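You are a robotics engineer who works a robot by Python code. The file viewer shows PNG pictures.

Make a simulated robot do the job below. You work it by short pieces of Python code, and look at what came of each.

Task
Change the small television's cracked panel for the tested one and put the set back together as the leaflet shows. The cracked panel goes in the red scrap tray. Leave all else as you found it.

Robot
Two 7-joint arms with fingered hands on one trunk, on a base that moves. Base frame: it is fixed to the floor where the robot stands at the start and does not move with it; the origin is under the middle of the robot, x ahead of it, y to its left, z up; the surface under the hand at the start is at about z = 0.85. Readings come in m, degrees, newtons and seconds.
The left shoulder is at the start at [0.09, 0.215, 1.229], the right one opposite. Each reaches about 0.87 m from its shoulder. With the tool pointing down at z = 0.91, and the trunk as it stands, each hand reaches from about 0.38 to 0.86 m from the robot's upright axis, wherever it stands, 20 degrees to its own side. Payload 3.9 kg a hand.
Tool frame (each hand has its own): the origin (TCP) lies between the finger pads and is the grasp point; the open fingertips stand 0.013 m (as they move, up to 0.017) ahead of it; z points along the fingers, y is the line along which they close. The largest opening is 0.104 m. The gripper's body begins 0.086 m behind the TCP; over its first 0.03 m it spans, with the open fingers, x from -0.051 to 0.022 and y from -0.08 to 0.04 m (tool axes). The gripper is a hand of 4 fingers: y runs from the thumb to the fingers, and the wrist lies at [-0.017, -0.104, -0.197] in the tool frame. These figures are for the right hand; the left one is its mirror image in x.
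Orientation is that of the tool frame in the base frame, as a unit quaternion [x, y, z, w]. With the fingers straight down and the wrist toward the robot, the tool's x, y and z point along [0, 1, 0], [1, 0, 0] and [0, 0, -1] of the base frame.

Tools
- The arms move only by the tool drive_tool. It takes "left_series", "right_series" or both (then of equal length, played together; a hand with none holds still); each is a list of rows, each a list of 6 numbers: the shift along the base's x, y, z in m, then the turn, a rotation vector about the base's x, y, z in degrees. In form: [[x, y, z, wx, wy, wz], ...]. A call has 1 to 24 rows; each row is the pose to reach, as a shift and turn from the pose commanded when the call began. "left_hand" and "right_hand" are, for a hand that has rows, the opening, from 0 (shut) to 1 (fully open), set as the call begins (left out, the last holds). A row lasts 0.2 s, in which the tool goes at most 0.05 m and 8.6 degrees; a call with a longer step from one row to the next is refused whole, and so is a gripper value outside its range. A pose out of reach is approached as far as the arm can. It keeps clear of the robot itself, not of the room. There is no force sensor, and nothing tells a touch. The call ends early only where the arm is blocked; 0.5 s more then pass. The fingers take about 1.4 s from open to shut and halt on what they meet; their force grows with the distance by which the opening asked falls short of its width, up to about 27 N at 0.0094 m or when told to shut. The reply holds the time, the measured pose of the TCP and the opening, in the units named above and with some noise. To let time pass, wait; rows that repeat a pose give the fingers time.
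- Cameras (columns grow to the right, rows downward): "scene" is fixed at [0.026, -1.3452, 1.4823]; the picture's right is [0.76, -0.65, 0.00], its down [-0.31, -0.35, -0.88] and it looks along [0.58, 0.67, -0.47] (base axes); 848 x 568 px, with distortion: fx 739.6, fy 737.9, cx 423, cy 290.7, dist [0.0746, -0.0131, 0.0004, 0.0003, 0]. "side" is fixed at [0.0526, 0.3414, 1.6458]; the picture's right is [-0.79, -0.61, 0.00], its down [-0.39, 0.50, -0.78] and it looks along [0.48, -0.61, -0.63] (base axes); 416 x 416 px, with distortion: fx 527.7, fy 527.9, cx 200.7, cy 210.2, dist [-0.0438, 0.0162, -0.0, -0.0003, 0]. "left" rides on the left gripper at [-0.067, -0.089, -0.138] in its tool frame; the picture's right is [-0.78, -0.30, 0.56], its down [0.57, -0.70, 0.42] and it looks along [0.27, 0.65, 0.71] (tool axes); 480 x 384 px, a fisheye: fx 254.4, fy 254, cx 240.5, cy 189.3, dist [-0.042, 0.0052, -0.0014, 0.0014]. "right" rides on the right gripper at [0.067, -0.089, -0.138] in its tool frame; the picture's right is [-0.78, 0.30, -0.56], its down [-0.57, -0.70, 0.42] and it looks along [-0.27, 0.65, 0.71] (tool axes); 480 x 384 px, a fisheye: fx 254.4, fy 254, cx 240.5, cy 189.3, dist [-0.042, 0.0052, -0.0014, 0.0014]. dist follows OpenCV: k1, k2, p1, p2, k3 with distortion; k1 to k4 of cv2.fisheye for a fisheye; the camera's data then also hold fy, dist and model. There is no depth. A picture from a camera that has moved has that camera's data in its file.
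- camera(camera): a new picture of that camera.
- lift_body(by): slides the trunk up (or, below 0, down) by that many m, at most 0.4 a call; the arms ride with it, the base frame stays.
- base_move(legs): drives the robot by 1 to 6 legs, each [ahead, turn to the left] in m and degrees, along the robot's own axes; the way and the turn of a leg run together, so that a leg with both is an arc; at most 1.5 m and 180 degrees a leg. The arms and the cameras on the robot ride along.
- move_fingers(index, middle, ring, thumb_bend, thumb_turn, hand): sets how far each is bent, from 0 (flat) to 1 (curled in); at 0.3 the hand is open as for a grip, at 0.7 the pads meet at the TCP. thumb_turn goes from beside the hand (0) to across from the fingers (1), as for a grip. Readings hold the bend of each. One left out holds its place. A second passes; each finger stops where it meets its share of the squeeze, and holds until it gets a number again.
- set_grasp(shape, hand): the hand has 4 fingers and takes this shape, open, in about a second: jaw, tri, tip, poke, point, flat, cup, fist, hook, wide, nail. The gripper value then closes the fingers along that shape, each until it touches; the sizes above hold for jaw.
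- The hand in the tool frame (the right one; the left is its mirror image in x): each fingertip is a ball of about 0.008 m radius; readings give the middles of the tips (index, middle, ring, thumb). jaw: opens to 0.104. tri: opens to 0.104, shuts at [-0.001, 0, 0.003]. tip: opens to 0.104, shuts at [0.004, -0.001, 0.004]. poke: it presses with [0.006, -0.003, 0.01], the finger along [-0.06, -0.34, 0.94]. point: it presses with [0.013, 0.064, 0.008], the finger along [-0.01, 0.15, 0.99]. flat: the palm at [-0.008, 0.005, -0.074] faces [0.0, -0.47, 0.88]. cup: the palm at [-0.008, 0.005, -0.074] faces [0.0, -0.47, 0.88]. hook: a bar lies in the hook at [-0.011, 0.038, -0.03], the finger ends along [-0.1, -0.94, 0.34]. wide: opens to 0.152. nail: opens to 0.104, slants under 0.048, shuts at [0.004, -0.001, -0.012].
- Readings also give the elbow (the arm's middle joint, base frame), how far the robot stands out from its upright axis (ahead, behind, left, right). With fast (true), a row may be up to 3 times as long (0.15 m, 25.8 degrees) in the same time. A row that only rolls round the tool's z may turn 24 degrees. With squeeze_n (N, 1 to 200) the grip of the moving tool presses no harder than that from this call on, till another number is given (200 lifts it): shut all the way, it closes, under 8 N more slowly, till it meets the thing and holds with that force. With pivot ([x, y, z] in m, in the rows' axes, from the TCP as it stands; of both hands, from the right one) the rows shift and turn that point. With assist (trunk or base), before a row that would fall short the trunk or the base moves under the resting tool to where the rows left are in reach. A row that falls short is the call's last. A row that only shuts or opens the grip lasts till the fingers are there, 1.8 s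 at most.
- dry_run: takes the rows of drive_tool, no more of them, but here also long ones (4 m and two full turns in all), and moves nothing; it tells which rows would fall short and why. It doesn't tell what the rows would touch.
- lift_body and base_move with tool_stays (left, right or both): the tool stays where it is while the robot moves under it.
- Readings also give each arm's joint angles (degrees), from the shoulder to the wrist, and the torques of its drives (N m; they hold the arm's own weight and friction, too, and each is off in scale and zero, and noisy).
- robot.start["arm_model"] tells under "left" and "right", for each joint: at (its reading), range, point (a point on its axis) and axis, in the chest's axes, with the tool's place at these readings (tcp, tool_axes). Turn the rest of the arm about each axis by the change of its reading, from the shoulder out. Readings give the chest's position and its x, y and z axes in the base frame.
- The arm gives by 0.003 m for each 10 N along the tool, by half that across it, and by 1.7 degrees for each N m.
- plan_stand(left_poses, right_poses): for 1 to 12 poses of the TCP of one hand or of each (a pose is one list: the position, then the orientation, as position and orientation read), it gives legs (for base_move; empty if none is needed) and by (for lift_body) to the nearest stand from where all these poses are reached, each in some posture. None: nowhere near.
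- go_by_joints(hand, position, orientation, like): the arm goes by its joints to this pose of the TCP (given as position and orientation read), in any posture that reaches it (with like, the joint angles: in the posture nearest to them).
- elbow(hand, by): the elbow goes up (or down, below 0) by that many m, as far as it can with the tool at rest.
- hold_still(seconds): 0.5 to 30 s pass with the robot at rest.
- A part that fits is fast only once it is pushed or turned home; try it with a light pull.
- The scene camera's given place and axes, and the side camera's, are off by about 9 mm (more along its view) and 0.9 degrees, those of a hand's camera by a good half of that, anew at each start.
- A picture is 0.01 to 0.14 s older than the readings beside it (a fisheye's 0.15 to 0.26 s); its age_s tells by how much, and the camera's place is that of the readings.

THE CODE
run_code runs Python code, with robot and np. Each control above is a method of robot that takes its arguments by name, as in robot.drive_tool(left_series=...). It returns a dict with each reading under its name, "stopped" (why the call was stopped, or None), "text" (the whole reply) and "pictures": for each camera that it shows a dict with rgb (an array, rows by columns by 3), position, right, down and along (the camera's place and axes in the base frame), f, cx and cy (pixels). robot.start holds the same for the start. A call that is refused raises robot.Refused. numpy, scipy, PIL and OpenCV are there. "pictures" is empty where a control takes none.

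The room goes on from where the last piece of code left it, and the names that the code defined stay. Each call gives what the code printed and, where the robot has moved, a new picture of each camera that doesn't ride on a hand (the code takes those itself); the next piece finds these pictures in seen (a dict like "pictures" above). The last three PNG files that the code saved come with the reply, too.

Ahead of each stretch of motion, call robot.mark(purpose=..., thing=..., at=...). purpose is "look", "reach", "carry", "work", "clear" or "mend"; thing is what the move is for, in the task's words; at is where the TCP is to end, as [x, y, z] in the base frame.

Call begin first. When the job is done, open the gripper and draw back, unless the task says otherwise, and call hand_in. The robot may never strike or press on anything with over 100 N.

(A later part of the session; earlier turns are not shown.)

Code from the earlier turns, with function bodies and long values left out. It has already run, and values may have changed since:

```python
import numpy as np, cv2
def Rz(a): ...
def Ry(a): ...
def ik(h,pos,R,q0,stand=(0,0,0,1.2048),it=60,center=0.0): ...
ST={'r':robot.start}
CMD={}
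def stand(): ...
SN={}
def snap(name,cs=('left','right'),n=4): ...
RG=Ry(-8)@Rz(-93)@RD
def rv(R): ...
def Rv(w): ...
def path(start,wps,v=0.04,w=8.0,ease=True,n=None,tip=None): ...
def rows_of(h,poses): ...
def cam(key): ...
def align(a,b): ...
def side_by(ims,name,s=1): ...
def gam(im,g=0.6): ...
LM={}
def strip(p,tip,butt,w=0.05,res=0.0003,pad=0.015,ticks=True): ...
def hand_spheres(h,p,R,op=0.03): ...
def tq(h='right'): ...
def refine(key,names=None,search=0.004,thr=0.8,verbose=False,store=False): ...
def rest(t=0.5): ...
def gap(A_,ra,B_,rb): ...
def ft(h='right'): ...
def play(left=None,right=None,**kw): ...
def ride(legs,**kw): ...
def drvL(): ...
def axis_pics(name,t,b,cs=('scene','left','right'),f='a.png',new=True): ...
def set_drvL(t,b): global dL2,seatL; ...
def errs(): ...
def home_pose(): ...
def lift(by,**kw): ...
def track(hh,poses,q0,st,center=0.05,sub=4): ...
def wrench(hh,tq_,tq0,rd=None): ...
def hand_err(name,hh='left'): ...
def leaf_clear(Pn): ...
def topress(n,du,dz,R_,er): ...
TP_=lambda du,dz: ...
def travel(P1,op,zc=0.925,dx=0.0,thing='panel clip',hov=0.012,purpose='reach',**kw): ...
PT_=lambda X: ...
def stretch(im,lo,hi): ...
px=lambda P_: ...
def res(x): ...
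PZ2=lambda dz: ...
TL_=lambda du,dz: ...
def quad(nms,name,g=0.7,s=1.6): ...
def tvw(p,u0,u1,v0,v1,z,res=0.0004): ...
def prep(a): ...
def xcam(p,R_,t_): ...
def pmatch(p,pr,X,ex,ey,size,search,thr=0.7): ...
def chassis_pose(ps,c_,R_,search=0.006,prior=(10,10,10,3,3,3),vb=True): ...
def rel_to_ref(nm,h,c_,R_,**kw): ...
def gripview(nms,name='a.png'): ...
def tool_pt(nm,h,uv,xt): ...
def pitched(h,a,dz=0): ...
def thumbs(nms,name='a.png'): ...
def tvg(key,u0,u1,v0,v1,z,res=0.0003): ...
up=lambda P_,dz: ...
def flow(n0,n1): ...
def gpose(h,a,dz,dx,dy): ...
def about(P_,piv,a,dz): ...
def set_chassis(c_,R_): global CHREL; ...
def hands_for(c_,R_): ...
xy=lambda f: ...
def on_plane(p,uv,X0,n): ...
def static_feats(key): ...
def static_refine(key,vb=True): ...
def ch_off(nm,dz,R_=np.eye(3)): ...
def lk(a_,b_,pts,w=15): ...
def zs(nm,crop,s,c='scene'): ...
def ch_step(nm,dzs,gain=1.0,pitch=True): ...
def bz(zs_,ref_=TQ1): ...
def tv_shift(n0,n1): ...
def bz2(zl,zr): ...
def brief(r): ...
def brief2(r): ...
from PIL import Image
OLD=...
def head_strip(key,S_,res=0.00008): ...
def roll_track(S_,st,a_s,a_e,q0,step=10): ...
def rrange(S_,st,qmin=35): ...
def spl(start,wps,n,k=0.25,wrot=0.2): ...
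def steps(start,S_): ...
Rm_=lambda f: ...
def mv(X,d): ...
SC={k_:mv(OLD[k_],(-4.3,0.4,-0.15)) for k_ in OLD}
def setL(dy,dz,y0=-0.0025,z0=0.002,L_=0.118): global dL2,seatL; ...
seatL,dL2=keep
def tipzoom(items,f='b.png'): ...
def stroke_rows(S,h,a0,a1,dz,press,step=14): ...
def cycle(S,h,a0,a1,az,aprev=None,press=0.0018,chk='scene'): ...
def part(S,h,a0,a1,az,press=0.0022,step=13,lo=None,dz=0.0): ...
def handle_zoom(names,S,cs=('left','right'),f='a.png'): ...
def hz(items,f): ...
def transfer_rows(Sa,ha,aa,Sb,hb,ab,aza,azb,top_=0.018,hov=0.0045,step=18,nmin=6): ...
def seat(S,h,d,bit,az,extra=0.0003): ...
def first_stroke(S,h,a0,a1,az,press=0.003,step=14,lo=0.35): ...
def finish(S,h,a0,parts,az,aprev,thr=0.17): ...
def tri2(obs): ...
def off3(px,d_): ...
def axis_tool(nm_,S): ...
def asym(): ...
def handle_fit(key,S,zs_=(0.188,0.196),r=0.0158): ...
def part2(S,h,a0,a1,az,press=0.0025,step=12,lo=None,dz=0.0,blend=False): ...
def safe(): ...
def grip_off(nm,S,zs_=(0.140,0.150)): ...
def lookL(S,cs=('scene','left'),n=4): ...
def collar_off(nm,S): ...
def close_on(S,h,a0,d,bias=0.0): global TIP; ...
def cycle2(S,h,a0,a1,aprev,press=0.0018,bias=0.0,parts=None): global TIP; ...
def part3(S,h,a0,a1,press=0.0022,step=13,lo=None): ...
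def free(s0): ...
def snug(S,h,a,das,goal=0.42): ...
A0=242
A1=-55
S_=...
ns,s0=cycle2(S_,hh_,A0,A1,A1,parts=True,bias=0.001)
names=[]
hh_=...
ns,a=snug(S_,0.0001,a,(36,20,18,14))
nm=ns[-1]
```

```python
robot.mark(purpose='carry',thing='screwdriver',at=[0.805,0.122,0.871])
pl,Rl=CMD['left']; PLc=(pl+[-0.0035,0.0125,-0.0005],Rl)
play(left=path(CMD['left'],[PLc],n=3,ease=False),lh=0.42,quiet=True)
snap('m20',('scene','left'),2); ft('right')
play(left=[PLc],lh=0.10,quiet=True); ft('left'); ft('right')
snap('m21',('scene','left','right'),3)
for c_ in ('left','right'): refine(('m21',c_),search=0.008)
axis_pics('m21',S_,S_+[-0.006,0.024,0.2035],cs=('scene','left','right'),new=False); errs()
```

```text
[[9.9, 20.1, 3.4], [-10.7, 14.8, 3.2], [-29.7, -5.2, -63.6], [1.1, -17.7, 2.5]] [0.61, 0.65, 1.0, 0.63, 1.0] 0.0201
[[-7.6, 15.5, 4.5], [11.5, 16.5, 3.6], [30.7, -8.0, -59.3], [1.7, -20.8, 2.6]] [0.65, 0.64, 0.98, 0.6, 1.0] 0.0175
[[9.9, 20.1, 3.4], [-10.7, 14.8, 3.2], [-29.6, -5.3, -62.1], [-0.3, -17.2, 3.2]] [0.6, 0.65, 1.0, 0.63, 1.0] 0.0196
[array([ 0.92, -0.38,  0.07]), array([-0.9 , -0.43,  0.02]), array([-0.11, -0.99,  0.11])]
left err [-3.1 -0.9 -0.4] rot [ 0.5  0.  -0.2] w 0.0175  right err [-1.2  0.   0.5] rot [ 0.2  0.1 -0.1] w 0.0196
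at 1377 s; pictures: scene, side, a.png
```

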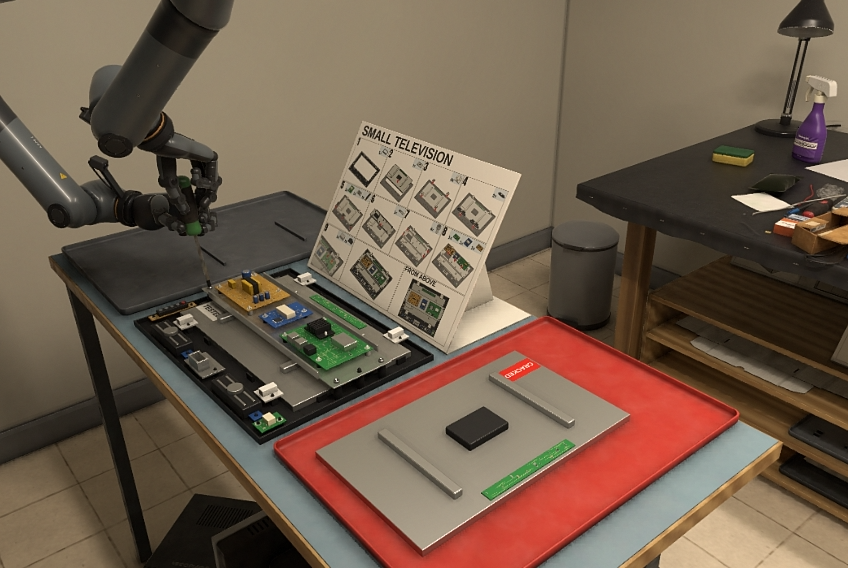

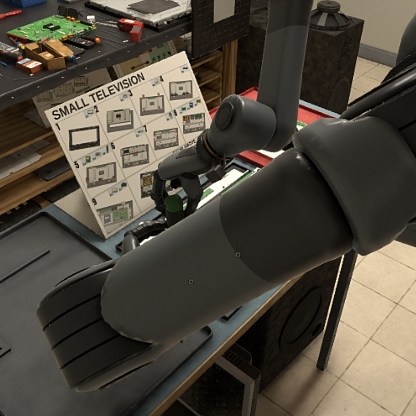

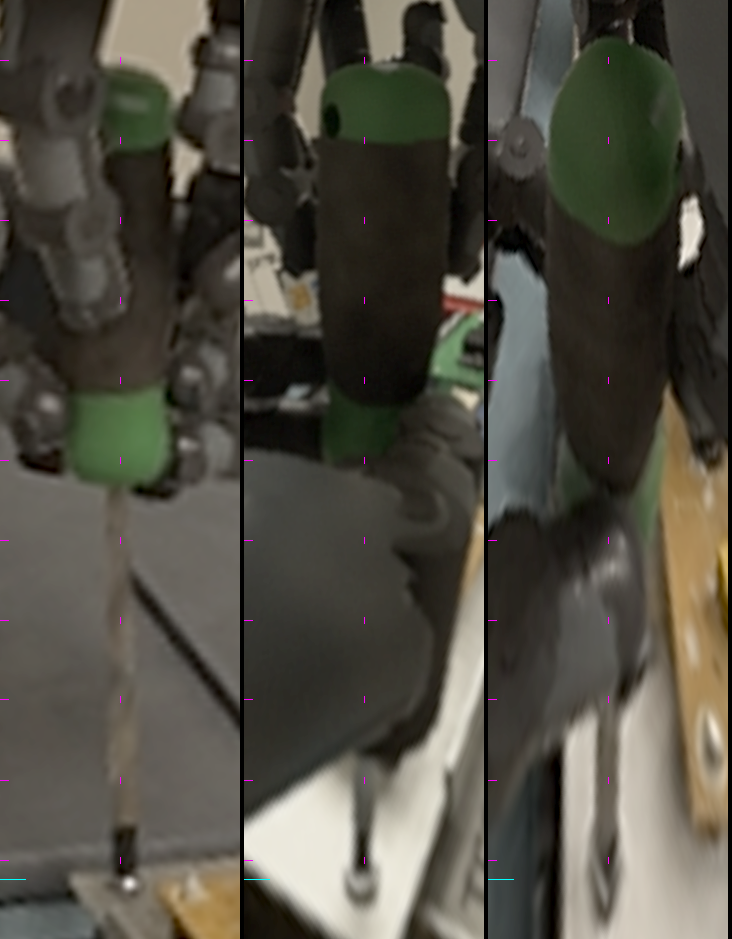

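```python
b6=S_+np.array([-0.006,0.024,0.2035])+off3([113,386,615],np.array([0.03,-0.117,-0.993])); t6=S_+[0.0012,0,0.0006]
set_drvL(t6,b6); dd=(t6-b6)/np.linalg.norm(t6-b6)
dh=np.array([0.922-0.722,0.113-0.1245,-0.008]); dh/=np.linalg.norm(dh)
PH=home_pose(); print(PH)
pl,Rl=CMD['left']; pr,Rr=CMD['right']
Rm_=lambda f:Rv(f*rv(PH[1]@Rl.T))@Rl; print(np.linalg.norm(rv(PH[1]@Rl.T)))
SR1=[CMD['right']]*2+spl(CMD['right'],[(pr+[-0.001,0,0.035],Rr),(pr+[-0.003,-0.012,0.085],Rr),(np.array([0.52,-0.32,1.20]),Rr),(np.array([0.50,-0.45,1.25]),Rr)],22,k=0.15)
PL1=(np.array([0.715,0.07,1.20]),Rm_(0.9))
SL1=[CMD['left']]*7+spl(CMD['left'],[(pl+[0,0.004,0.025],Rl),(np.array([0.555,-0.15,1.08]),Rm_(0.15)),(np.array([0.63,-0.04,1.155]),Rm_(0.55)),PL1],21,k=0.2)
SR1+=[SR1[-1]]*(len(SL1)-len(SR1))
print(len(SL1),steps(CMD['left'],SL1),steps(CMD['right'],SR1))
for i,(l,r) in enumerate(zip(SL1,SR1)):
    t=l[0]+l[1]@seatL; AX=np.array([t-(l[1]@dL2)*s_ for s_ in np.arange(0.13,0.1901,0.01)])
    if i%2==0: print(i,np.round(t,3),'right-driver',round(gap(*hand_spheres('right',*r,0.055),AX,np.full(len(AX),0.016))*1e3),'hands',round(gap(*hand_spheres('right',*r,0.055),*hand_spheres('left',*l,0.02))*1e3),'leaf',round(leaf_clear(t[None]),3))
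print(robot.dry_run(left_series=rows_of('left',SL1[4:]),right_series=rows_of('right',SR1[4:]))['text'][:300])
tr=track('left',SL1[6:],ST['r']['left_joint angles'],stand()); print(tr[::5],tr[-1])
```

```text
[-3.8 -2.2  0.1] [-1.  -1.1  0.8 -0. ]
seatL [114.2   6.4  24.2] dir [0.978 0.098 0.186]
(array([0.8053, 0.1146, 0.876 ]), array([[ 0.9881,  0.0403,  0.1483],
       [ 0.0383, -0.9991,  0.0163],
       [ 0.1488, -0.0104, -0.9888]]))
117.71425288206324
28 (np.float64(0.025), np.float64(7.4)) (np.float64(0.02), np.float64(0.0))
0 [ 0.532 -0.213  0.883] right-driver 12 hands 12 leaf 0.192
2 [ 0.532 -0.213  0.883] right-driver 12 hands 15 leaf 0.192
4 [ 0.532 -0.213  0.883] right-driver 13 hands 39 leaf 0.192
6 [ 0.532 -0.213  0.883] right-driver 25 hands 75 leaf 0.192
8 [ 0.532 -0.21   0.903] right-driver 35 hands 88 leaf 0.202
10 [ 0.548 -0.183  0.939] right-driver 53 hands 89 leaf 0.208
12 [ 0.585 -0.138  0.972] right-driver 102 hands 125 leaf 0.204
14 [ 0.621 -0.098  1.002] right-driver 157 hands 176 leaf 0.208
16 [ 0.66  -0.06   1.034] right-driver 214 hands 233 leaf 0.218
18 [ 0.699 -0.025  1.065] right-driver 276 hands 290 leaf 0.233
20 [0.736 0.006 1.097] right-driver 344 hands 349 leaf 0.252
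22 [0.772 0.035 1.129] right-driver 409 hands 404 leaf 0.273
24 [0.807 0.062 1.158] right-driver 453 hands 438 leaf 0.293
26 [0.827 0.078 1.176] right-driver 480 hands 459 leaf 0.307
right hand would fall short: row 14, 15, 16, 17, 18, 19, 20, 21, 22, 23, 24 (row 14: the arm would meet the robot's body; short by 0.014 m and 0.0 degrees; another posture of the arm reaches the last pose; with assist the robot looks for a place from which the rows are in reach)
left fingertips at t
[([45, 47, -103, 87, 57, 43, 85], np.float64(0.0), [0.29, 0.16, 1.27]), ([47, 59, -95, 94, 35, 38, 96], np.float64(0.0), [0.27, 0.2, 1.32]), ([61, 63, -96, 80, 5, 51, 106], np.float64(0.0), [0.3, 0.21, 1.38]), ([69, 59, -90, 58, -18, 69, 100], np.float64(0.0), [0.33, 0.18, 1.4]), ([75, 49, -87, 33, -32, 82, 80], np.float64(0.0), [0.37, 0.14, 1.41])] ([75, 49, -86, 32, -33, 82, 80], np.float64(0.0), [0.37, 0.14, 1.41])
at 1377 s; pictures: scene, side
```

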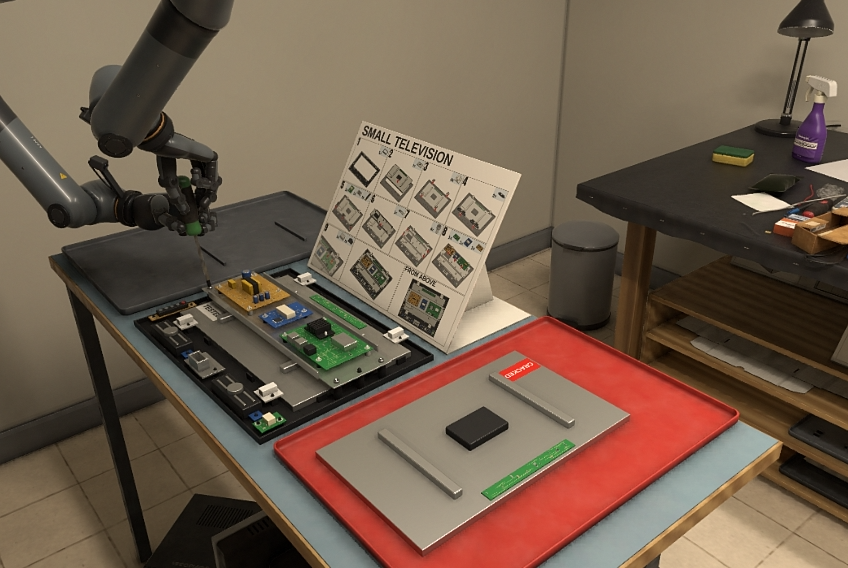

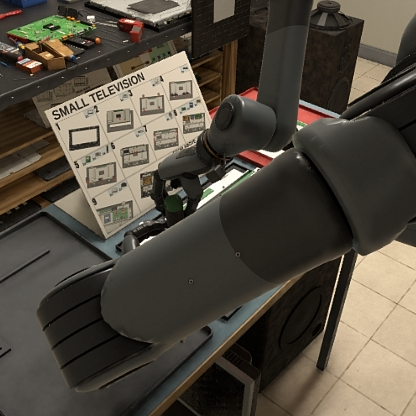

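```python
cands=[((0.60,-0.42,1.24),0),((0.58,-0.45,1.22),25),((0.56,-0.33,1.24),0),((0.60,-0.45,1.25),-25)]
for e_,da in cands:
    e_=np.array(e_); S_r=[CMD['right']]*2+spl(CMD['right'],[(pr+[-0.001,0,0.035],Rr),(pr+[0.0,-0.012,0.085],Rr),(np.array([(pr[0]+e_[0])/2+0.01,(pr[1]+e_[1])/2,e_[2]-0.04]),Rz(da/2)@Rr),(e_,Rz(da)@Rr)],18,k=0.15)
    print(e_,da,robot.dry_run(right_series=rows_of('right',S_r))['text'][:140].replace('\n',' '),np.round(Rz(-35.8)@(e_-[0.08,-0.26,0])+[0.08,-0.26,-0.295],3))
q=tr[-1][0]
for hd in (0,-10,-20,-28):
    q,e=ik('left',*PL1,q,(0.08,-0.26,hd,1.42),center=0.05); print(hd,np.round(q),round(e*1e3,1))
print(track('left',[(PH[0]+[-0.005,0,0.035+0.295],PH[1]),(PH[0]+[0,0,0.295],PH[1])],q,(0.08,-0.26,-28,1.42)))
```

```text
[ 0.6  -0.42  1.24] 0 every row is in reach right fingertips at the last pose, as now bent (base frame): [[0.617, -0.406, 1.236], [0.617, -0.427, 1.237], [0.601,  [ 0.408 -0.694  0.945]
[ 0.58 -0.45  1.22] 25 every row is in reach right fingertips at the last pose, as now bent (base frame): [[0.59, -0.43, 1.216], [0.598, -0.449, 1.217], [0.594, -0 [ 0.374 -0.707  0.925]
[ 0.56 -0.33  1.24] 0 every row is in reach right fingertips at the last pose, as now bent (base frame): [[0.577, -0.316, 1.236], [0.577, -0.337, 1.237], [0.561,  [ 0.428 -0.598  0.945]
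[ 0.6  -0.45  1.25] -25 every row is in reach right fingertips at the last pose, as now bent (base frame): [[0.621, -0.445, 1.246], [0.612, -0.464, 1.247], [0.588,  [ 0.391 -0.718  0.955]
0 [ 69.  66. -83.  47. -33.  78.  82.] 0.0
-10 [ 59.  84. -80.  59. -29.  74.  80.] 0.0
-20 [ 47. 101. -79.  68. -18.  71.  74.] 0.0
-28 [ 36. 113. -82.  73.  -5.  69.  65.] 0.0
[([44, 92, -78, 36, -19, 83, 60], np.float64(0.0), [0.46, 0.11, 1.44]), ([42, 87, -78, 30, -18, 83, 57], np.float64(0.0), [0.47, 0.1, 1.42])]
at 1377 s; pictures: scene, side
```

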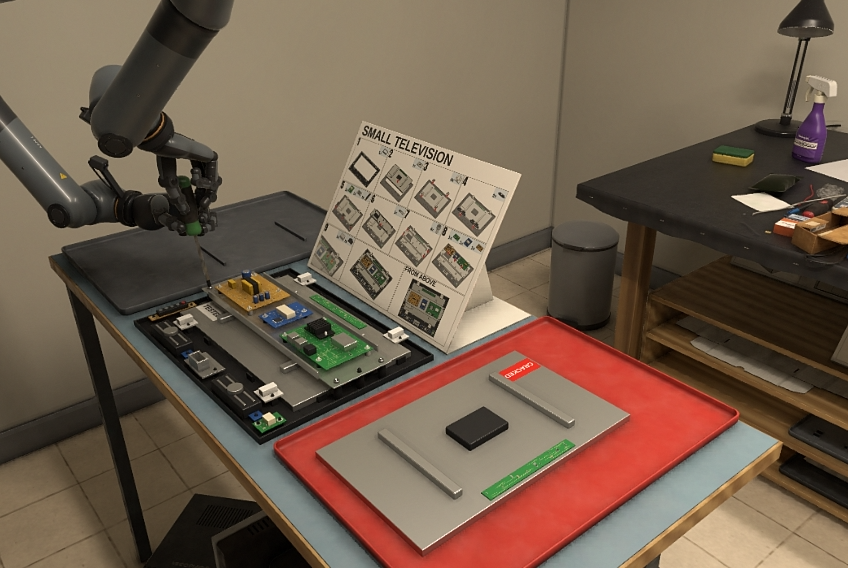

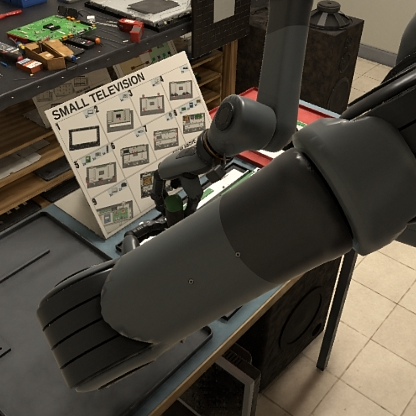

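```python
e_=np.array([0.60,-0.45,1.25]); da=-25
SR1=[CMD['right']]*2+spl(CMD['right'],[(pr+[-0.001,0,0.035],Rr),(pr+[0.0,-0.012,0.085],Rr),(np.array([(pr[0]+e_[0])/2+0.01,(pr[1]+e_[1])/2,e_[2]-0.04]),Rz(da/2)@Rr),(e_,Rz(da)@Rr)],16,k=0.15)
SL1=[CMD['left']]*5+spl(CMD['left'],[(pl+[0,0.004,0.025],Rl),(np.array([0.555,-0.15,1.08]),Rm_(0.15)),(np.array([0.63,-0.04,1.155]),Rm_(0.55)),PL1],19,k=0.2)
SR1+=[SR1[-1]]*(len(SL1)-len(SR1)); print(len(SL1),steps(CMD['left'],SL1),steps(CMD['right'],SR1))
g=[]
for l,r in zip(SL1,SR1):
    t=l[0]+l[1]@seatL; AX=np.array([t-(l[1]@dL2)*s_ for s_ in np.arange(0.13,0.1901,0.01)]); g.append(round(gap(*hand_spheres('right',*r,0.055),AX,np.full(len(AX),0.016))*1e3))
print(g)
rr=robot.dry_run(left_series=rows_of('left',SL1),right_series=rows_of('right',SR1)); print(rr['text'][:22])
if rr['text'].startswith('every') and min(g)>8:
    play(left=SL1,right=SR1,rh=0.55); ft('left'); rest()
    snap('m22',('scene','side','left'),4); refine(('m22','left'),search=0.008,verbose=True)
    axis_pics('m22',*drvL(),cs=('scene','left'),new=False); tv_shift('m1','m22')
    Image.fromarray(np.hstack([zs('m22',(120,230,460,460),3),zs('s0',(120,230,460,460),3)])).save('b.png')
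```

```text
24 (np.float64(0.028), np.float64(8.0)) (np.float64(0.028), np.float64(2.9))
[12, 12, 12, 13, 19, 32, 39, 54, 80, 114, 150, 183, 217, 245, 273, 304, 334, 355, 374, 393, 414, 433, 446, 449]
every row is in reach

left [0.7145 0.0707 1.2022] w 0.0175 q [88.5, 50.4, -124.2, 40.6, -0.2, 75.5, 71.3]  err mm [-0.5  0.7  2.2] deg [ 0.1  -0.14  0.2 ]
right [ 0.5977 -0.4508  1.2496] w 0.057 q [135.2, 96.6, -146.8, 143.7, 51.9, -60.6, 98.4]  err mm [-2.3 -0.8 -0.4] deg [0.02 0.16 0.23]
t 1383.4 stand [ 0.0793 -0.2593  7.793   1.4222]
[[-7.6, 15.5, 4.5], [10.7, 16.7, 5.2], [29.7, -4.1, -63.9], [1.7, -20.8, 2.6]] [0.64, 0.63, 1.0, 0.61, 1.0] 0.0175
('m22', 'left') 27 [ 2.8 -0.9 -0.1] [ 0.25  0.07 -0.19] med 0.19
[array([0.16, 0.12, 0.98]), array([-0.13,  0.79, -0.6 ])]
m1 -> m22 TV shift [ 0.03 -0.01 -0.  ] res 0.08
at 1384 s; pictures: scene, side, a.png
```

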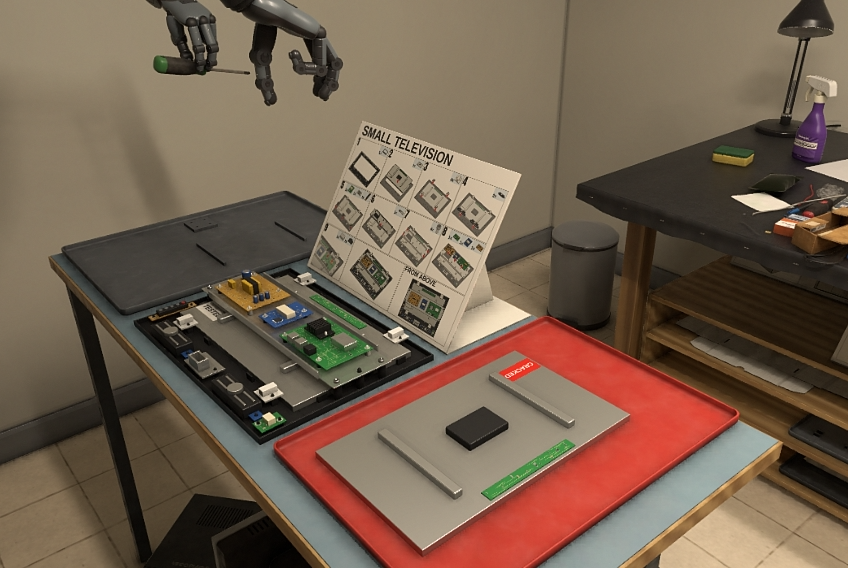

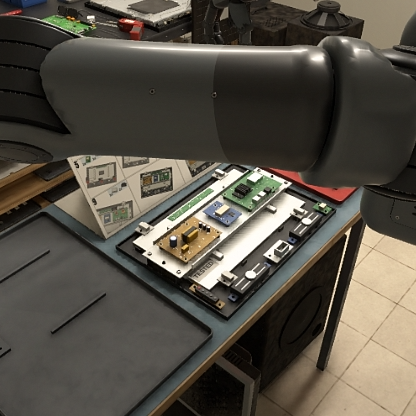

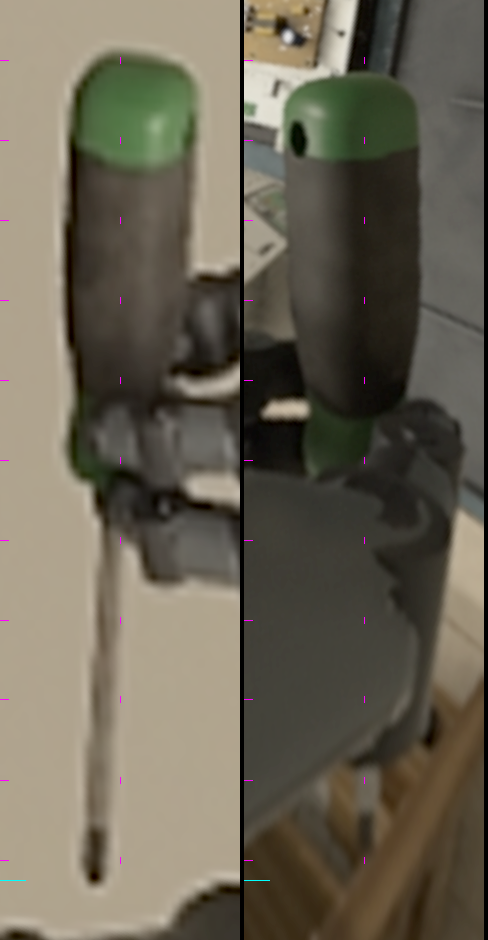

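```python
snap('m23',('scene','side','left','right'),12)
for c_ in ('left','right'): refine(('m23',c_),search=0.008,verbose=True)
rows=[]
items=(('scene','RN'),('scene','RF'),('scene','LN'),('side','LN'),('side','LF'),('side','RN'),('side','RF'))
for nm_,D_ in (('s0',OLD),('m23',SC),('m0',SC)):
    rows.append(np.hstack([head_strip((nm_,c_),D_[k_]) for c_,k_ in items]))
Image.fromarray(np.vstack(rows)).save('a.png')
Image.fromarray(np.vstack([zs('m23',(120,240,460,455),4),zs('s0',(120,240,460,455),4)])).save('b.png')
Image.fromarray(np.hstack([zs('m23',(100,150,350,330),4,'side'),zs('s0',(100,150,350,330),4,'side')])).save('c.png')
```

```text
('m23', 'left') 27 [ 2.8 -0.9 -0.1] [ 0.25  0.07 -0.19] med 0.2
('m23', 'right') 40 [-1.3  1.1  0.5] [-0.16 -0.06 -0.17] med 0.17
at 1384 s; pictures: a.png, b.png, c.png
```

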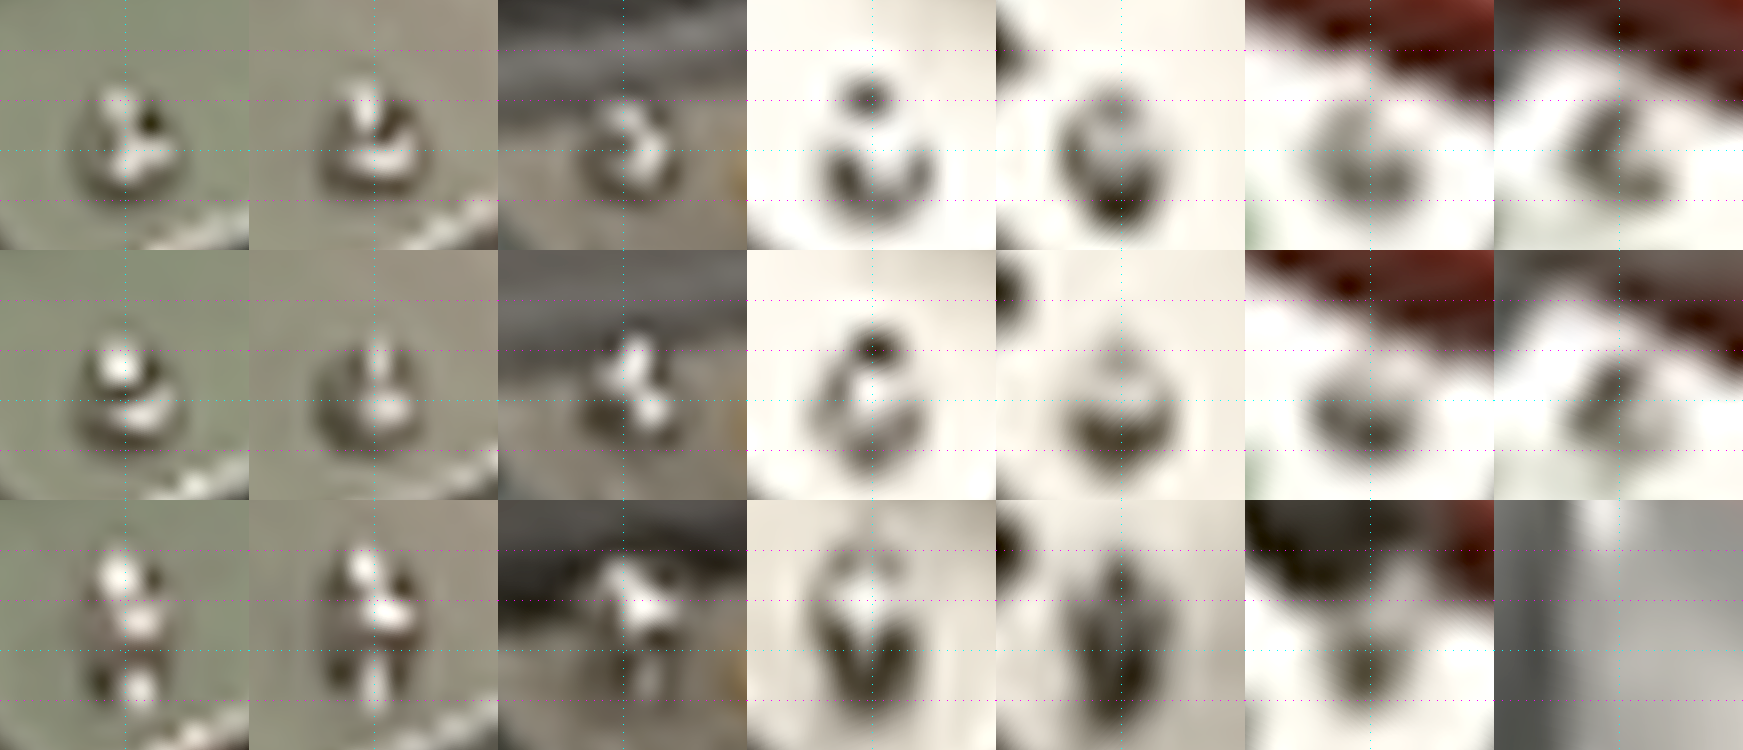

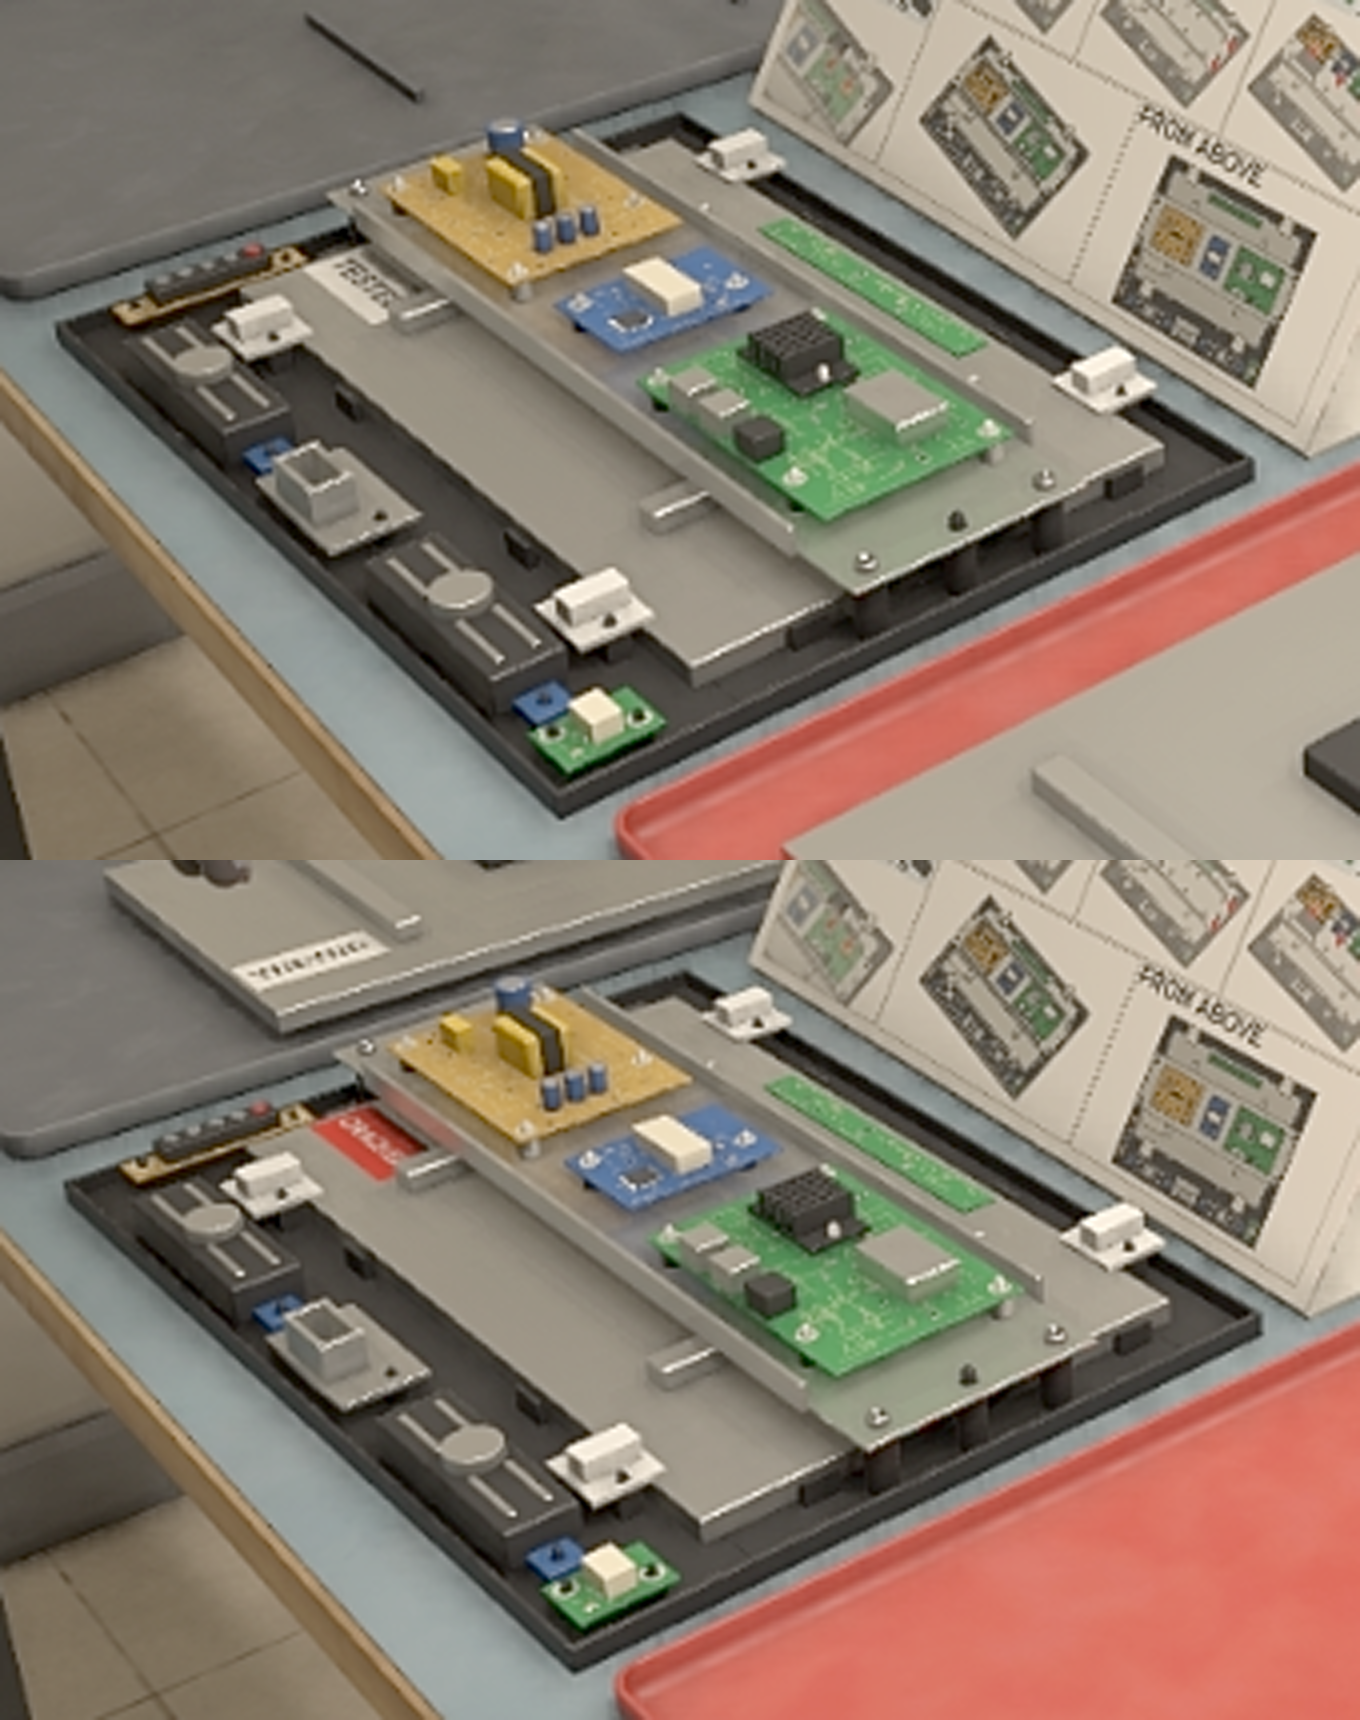

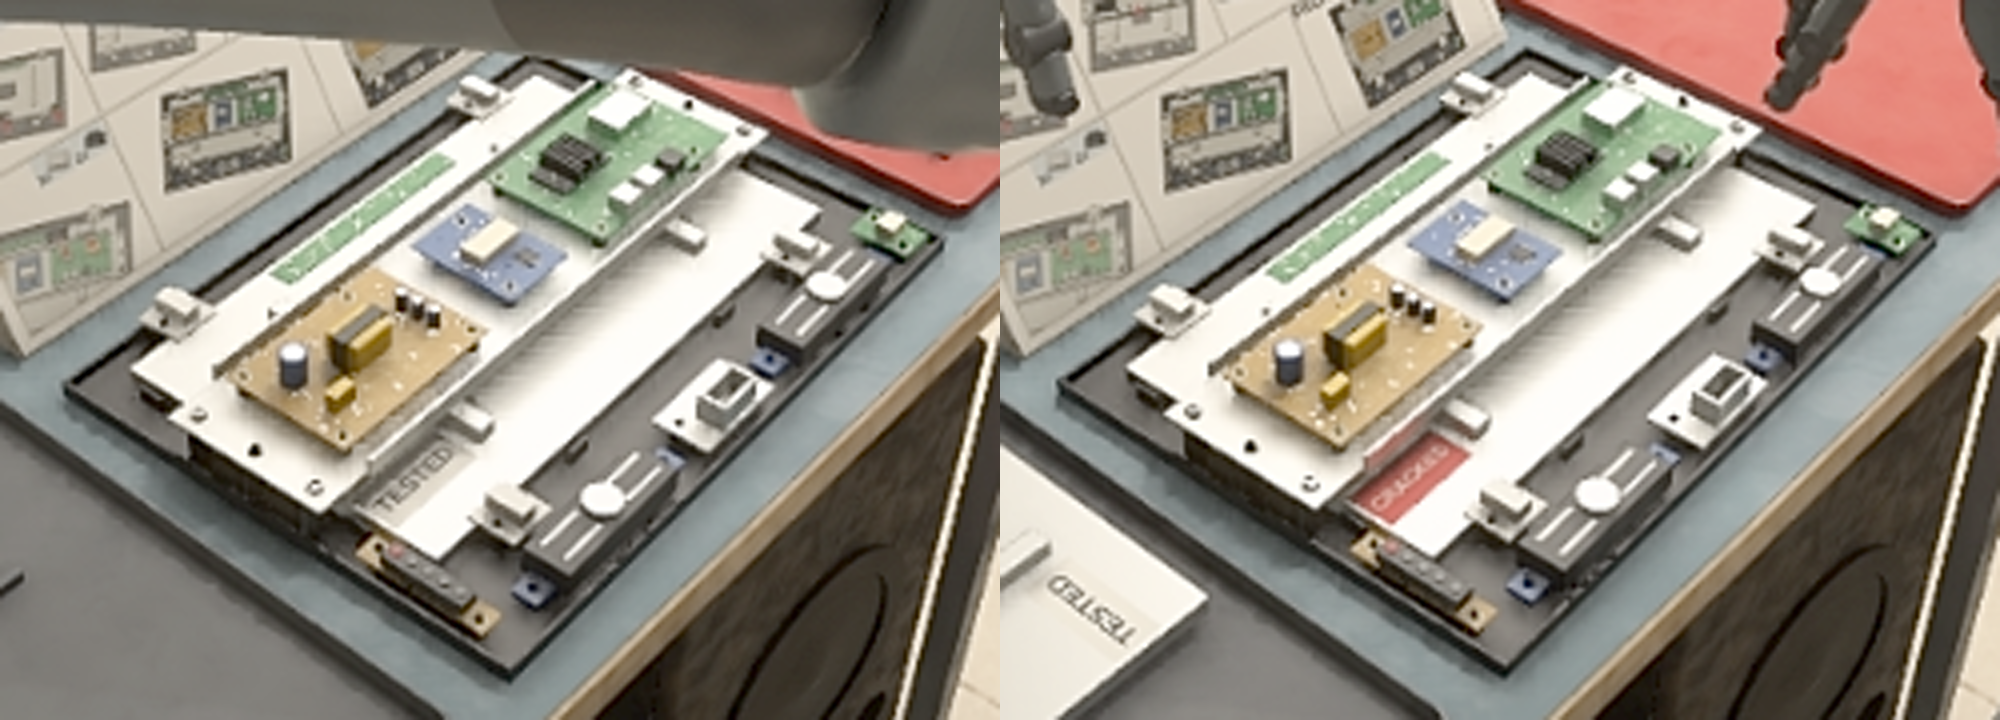

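```python
axis_pics('m22',*drvL(),cs=('scene','left'),new=False)
t_,b_=drvL(); dd=(t_-b_)/0.205
he=hand_err('m22','left'); print('hand err',he)
set_drvL(t_+off3([94,365],dd)-he,b_+off3([136,352],dd)-he)
robot.mark(purpose='carry',thing='screwdriver',at=[0.805,0.119,0.872])
ride([[0,-35.8]],tool_stays='left'); rest(); errs(); ft('left')
print(ST['r']['left_elbow'],ST['r']['right_elbow'])
```

```text
[array([0.16, 0.12, 0.98]), array([-0.13,  0.79, -0.6 ])]
hand err [ 0.0021 -0.0004  0.0013]
[-0.9 -4.3 -6. ] [-0.  0.  0.]
[ 0.7 -0.6  4. ] [ 0. -0. -0.]
seatL [110.7   9.2  31.7] dir [0.965 0.11  0.236]
left [0.7156 0.0677 1.2011] w 0.0175 q [80.1, 112.5, -123.9, 71.9, -9.2, 69.7, 65.7]  err mm [ 0.6 -2.3  1.1] deg [-0.15  0.06 -0.04]
right [ 0.3885 -0.7199  1.2511] w 0.057 q [133.8, 97.0, -145.3, 143.9, 51.4, -61.1, 98.4]  err mm [-0.3 -0.2  0.6] deg [-0.05 -0.02  0.08]
t 1390.0 stand [  0.0796  -0.2598 -28.1642   1.4222]
left err [-1.6 -0.5  2.9] rot [-0.1  0.1 -0. ] w 0.0175  right err [0.1 0.3 0.7] rot [-0.1 -0.   0.1] w 0.0570  
[[-7.6, 15.5, 4.5], [11.5, 16.4, 3.9], [29.7, -4.1, -63.9], [0.8, -19.5, 3.2]] [0.64, 0.63, 1.0, 0.61, 1.0] 0.0175
[0.3871, 0.1425, 1.5103] [-0.0077, -0.7486, 1.5648]
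at 1390 s; pictures: scene, side, a.png
```

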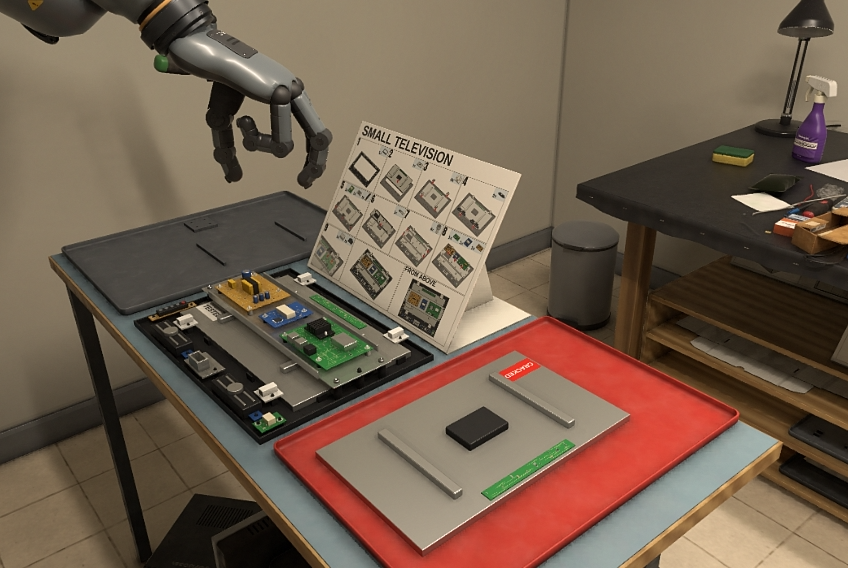

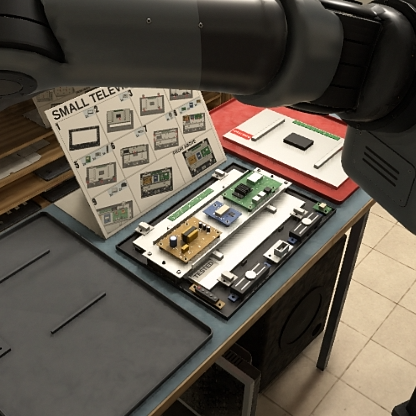

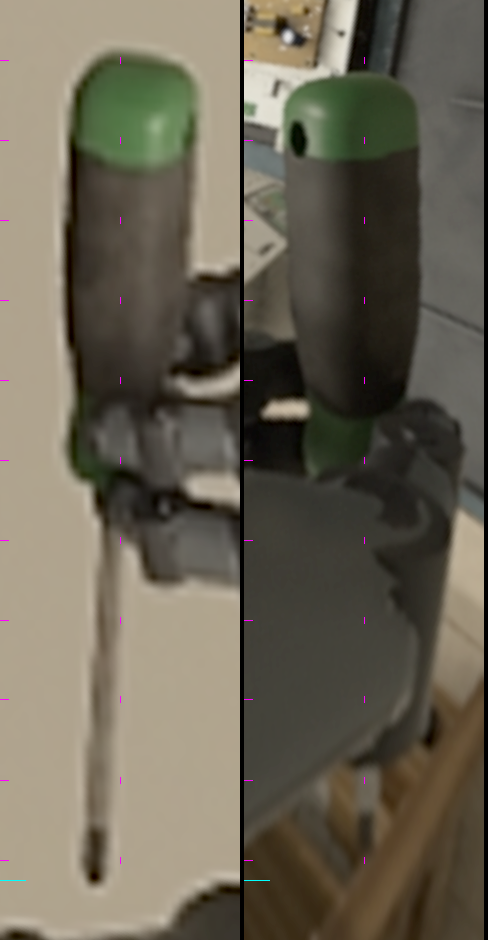

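```python
dh=np.array([0.997,-0.057,-0.04]); dh/=np.linalg.norm(dh)
Rh=align(RG@dL2,dh)@RG; PH=(np.array([0.9255,0.113,0.8635])-Rh@seatL,Rh); print(PH)
dzt=0.295; PA=(PH[0]+[-0.003,0,0.028+dzt],Rh)
SL=spl(CMD['left'],[PA],7,k=0.3); print(steps(CMD['left'],SL))
rr=robot.dry_run(left_series=rows_of('left',SL+[(PH[0]+[0,0,dzt],Rh)])); print(rr['text'][:300])
if rr['text'].startswith('every'):
    play(left=SL); lift(-dzt); errs()
    snap('m24',('scene','left'),4)
    refine(('m24','left'),names=[n for n in LM if LM[n]['grp'] in('fix','block')],search=0.008,verbose=True); print(hand_err('m24'),drvL())
    axis_pics('m24',*drvL(),cs=('scene','left'),new=False)
    Image.fromarray(np.hstack([cv2.resize(gam(SN['m24','left']['rgb'],0.7),None,fx=2,fy=2,interpolation=cv2.INTER_CUBIC),zs('m24',(170,120,330,248),6)])).save('b.png')
```

```text
(array([0.8104, 0.116 , 0.8726]), array([[ 0.9787,  0.0527,  0.1985],
       [ 0.05  , -0.9986,  0.0183],
       [ 0.1992, -0.0079, -0.9799]]))
(np.float64(0.019), np.float64(2.5))
every row is in reach
left fingertips at the last pose, as now bent (base frame): [[0.804, 0.099, 1.163], [0.823, 0.099, 1.167], [0.827, 0.119, 1.238], [0.811, 0.135, 1.166]]
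left [0.8075 0.1168 1.1979] w 0.0175 q [70.2, 94.0, -124.5, 42.6, 4.1, 76.3, 50.2]  err mm [0.1 0.8 2.3] deg [-0.16 -0.   -0.23]
t 1392.4 stand [  0.0796  -0.2595 -28.1436   1.4222]
left [0.8085 0.1161 0.9027] w 0.0175 q [67.9, 94.2, -120.8, 42.4, 2.6, 76.4, 50.8]  err mm [1.1 0.1 0.8] deg [-0.17 -0.   -0.11]
right [ 0.389  -0.7182  0.9565] w 0.057 q [133.1, 97.1, -144.6, 143.9, 51.2, -61.2, 98.4]  err mm [ 0.2  1.5 -0.4] deg [-0.05 -0.02  0.08]
t 1397.1 stand [  0.0793  -0.2591 -28.1385   1.1285]
left err [1.1 0.1 0.8] rot [-0.2 -0.  -0.1] w 0.0175  right err [ 0.2  1.5 -0.4] rot [-0.1 -0.   0.1] w 0.0570  
('m24', 'left') 4 [ 1.3 -0.1 -2.6] [ 0.02 -0.06 -0.01] med 0.06
[ 0.0025  0.     -0.0018] (array([0.9225, 0.113 , 0.8928]), array([0.718 , 0.1247, 0.901 ]))
[array([0.06, 0.34, 0.94]), array([ 0.03,  0.85, -0.53])]
at 1397 s; pictures: scene, side, a.png, b.png
```

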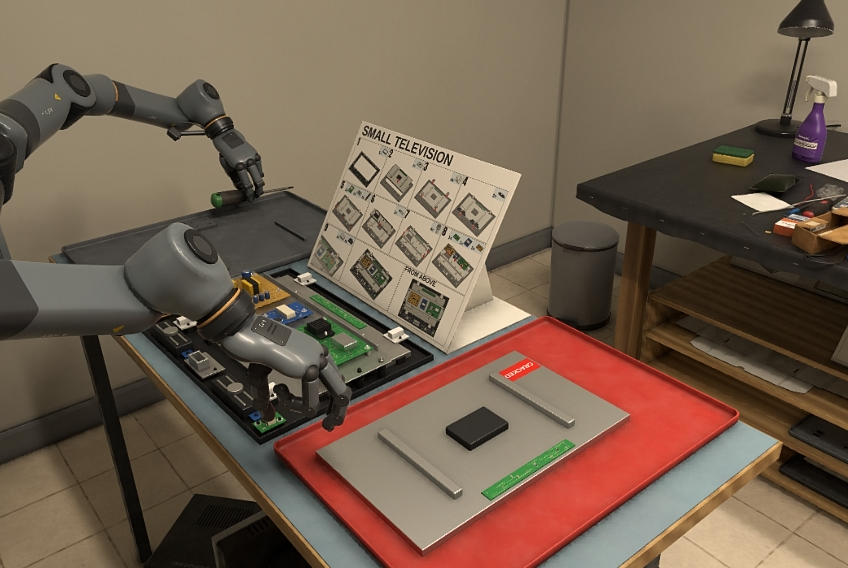

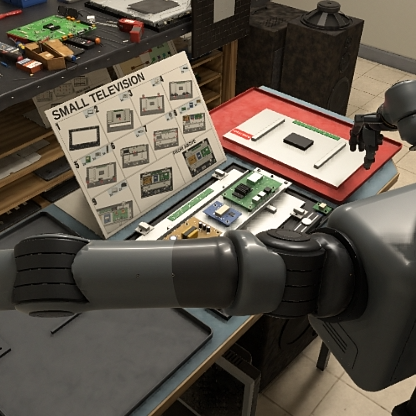

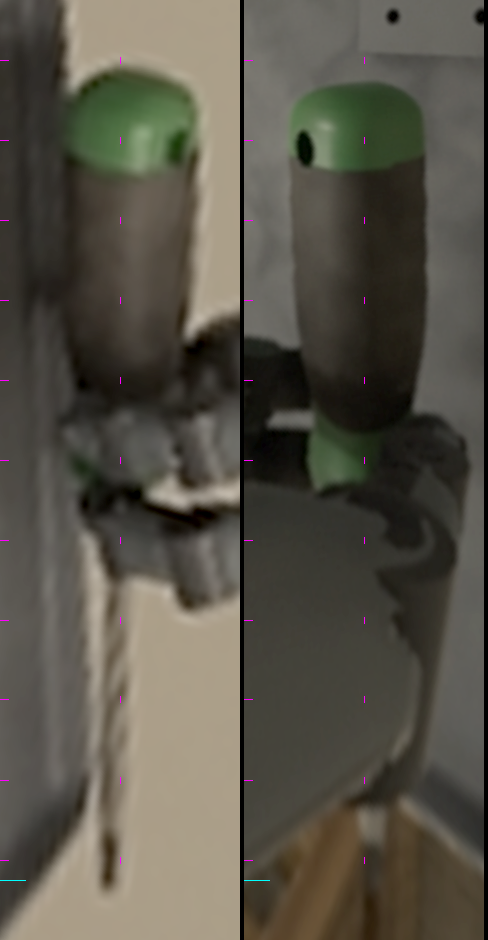

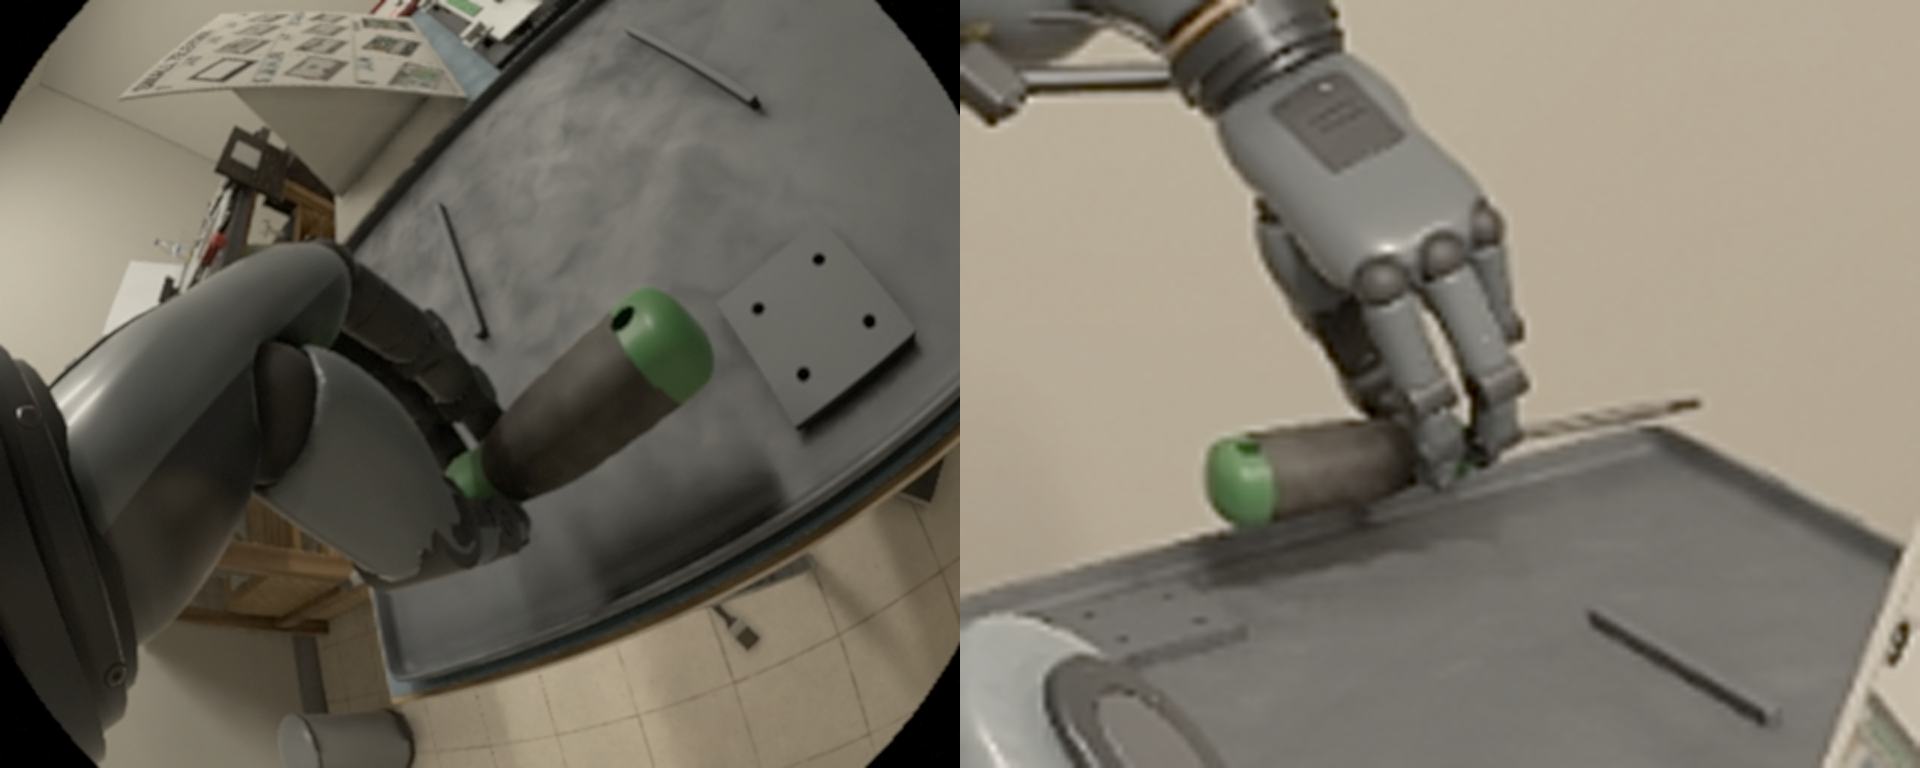

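```python
pl,Rl=CMD['left']; PD=(pl+[0.0005,0,-0.031],Ry(-1.8)@Rl); print(PD[0],(PD[1]@dL2),(Rl@dL2))
tq0=tq('left')
SL=spl(CMD['left'],[PD],6,k=0.45); rr=robot.dry_run(left_series=rows_of('left',SL)); print(rr['text'][:22])
play(left=SL); rest(); errs(); print(wrench('left',tq('left'),tq0)); ft('left')
snap('m25',('scene','left'),4); refine(('m25','left'),names=[n for n in LM if LM[n]['grp'] in('fix','block')],search=0.008,verbose=True)
T0=np.array([0.926,0.1135,0.862]); B0=np.array([0.722,0.125,0.871])
side_by([strip(cam(k_),T0,B0,res=0.00025,w=0.06)[0] for k_ in (('s0','scene'),('m1','scene'),('m25','scene'),('m25','left'))],'a.png')
```

```text
[0.8079 0.116  0.8709] [ 0.9983 -0.057  -0.0087] [ 0.9976 -0.057  -0.04  ]
every row is in reach

left [0.8068 0.1155 0.8722] w 0.0175 q [63.8, 93.8, -119.7, 45.3, 6.0, 71.6, 46.5]  err mm [-1.1 -0.5  1.3] deg [ 0.11 -0.16 -0.09]
t 1398.4 stand [  0.0793  -0.259  -28.1385   1.1285]
left err [-1.3 -0.5  1. ] rot [ 0.1 -0.2 -0.1] w 0.0174  right err [-0.2  1.3 -0.5] rot [-0.1 -0.   0.1] w 0.0570  
[-1.5  1.4 -0.9]
[[-7.6, 15.5, 4.5], [11.5, 16.4, 3.9], [29.7, -4.1, -63.9], [0.8, -19.5, 3.2]] [0.65, 0.64, 1.0, 0.61, 1.0] 0.0174
('m25', 'left') 4 [ 2.   0.  -1.9] [ 0.03 -0.04 -0.02] med 0.06
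at 1399 s; pictures: scene, side, a.png
```

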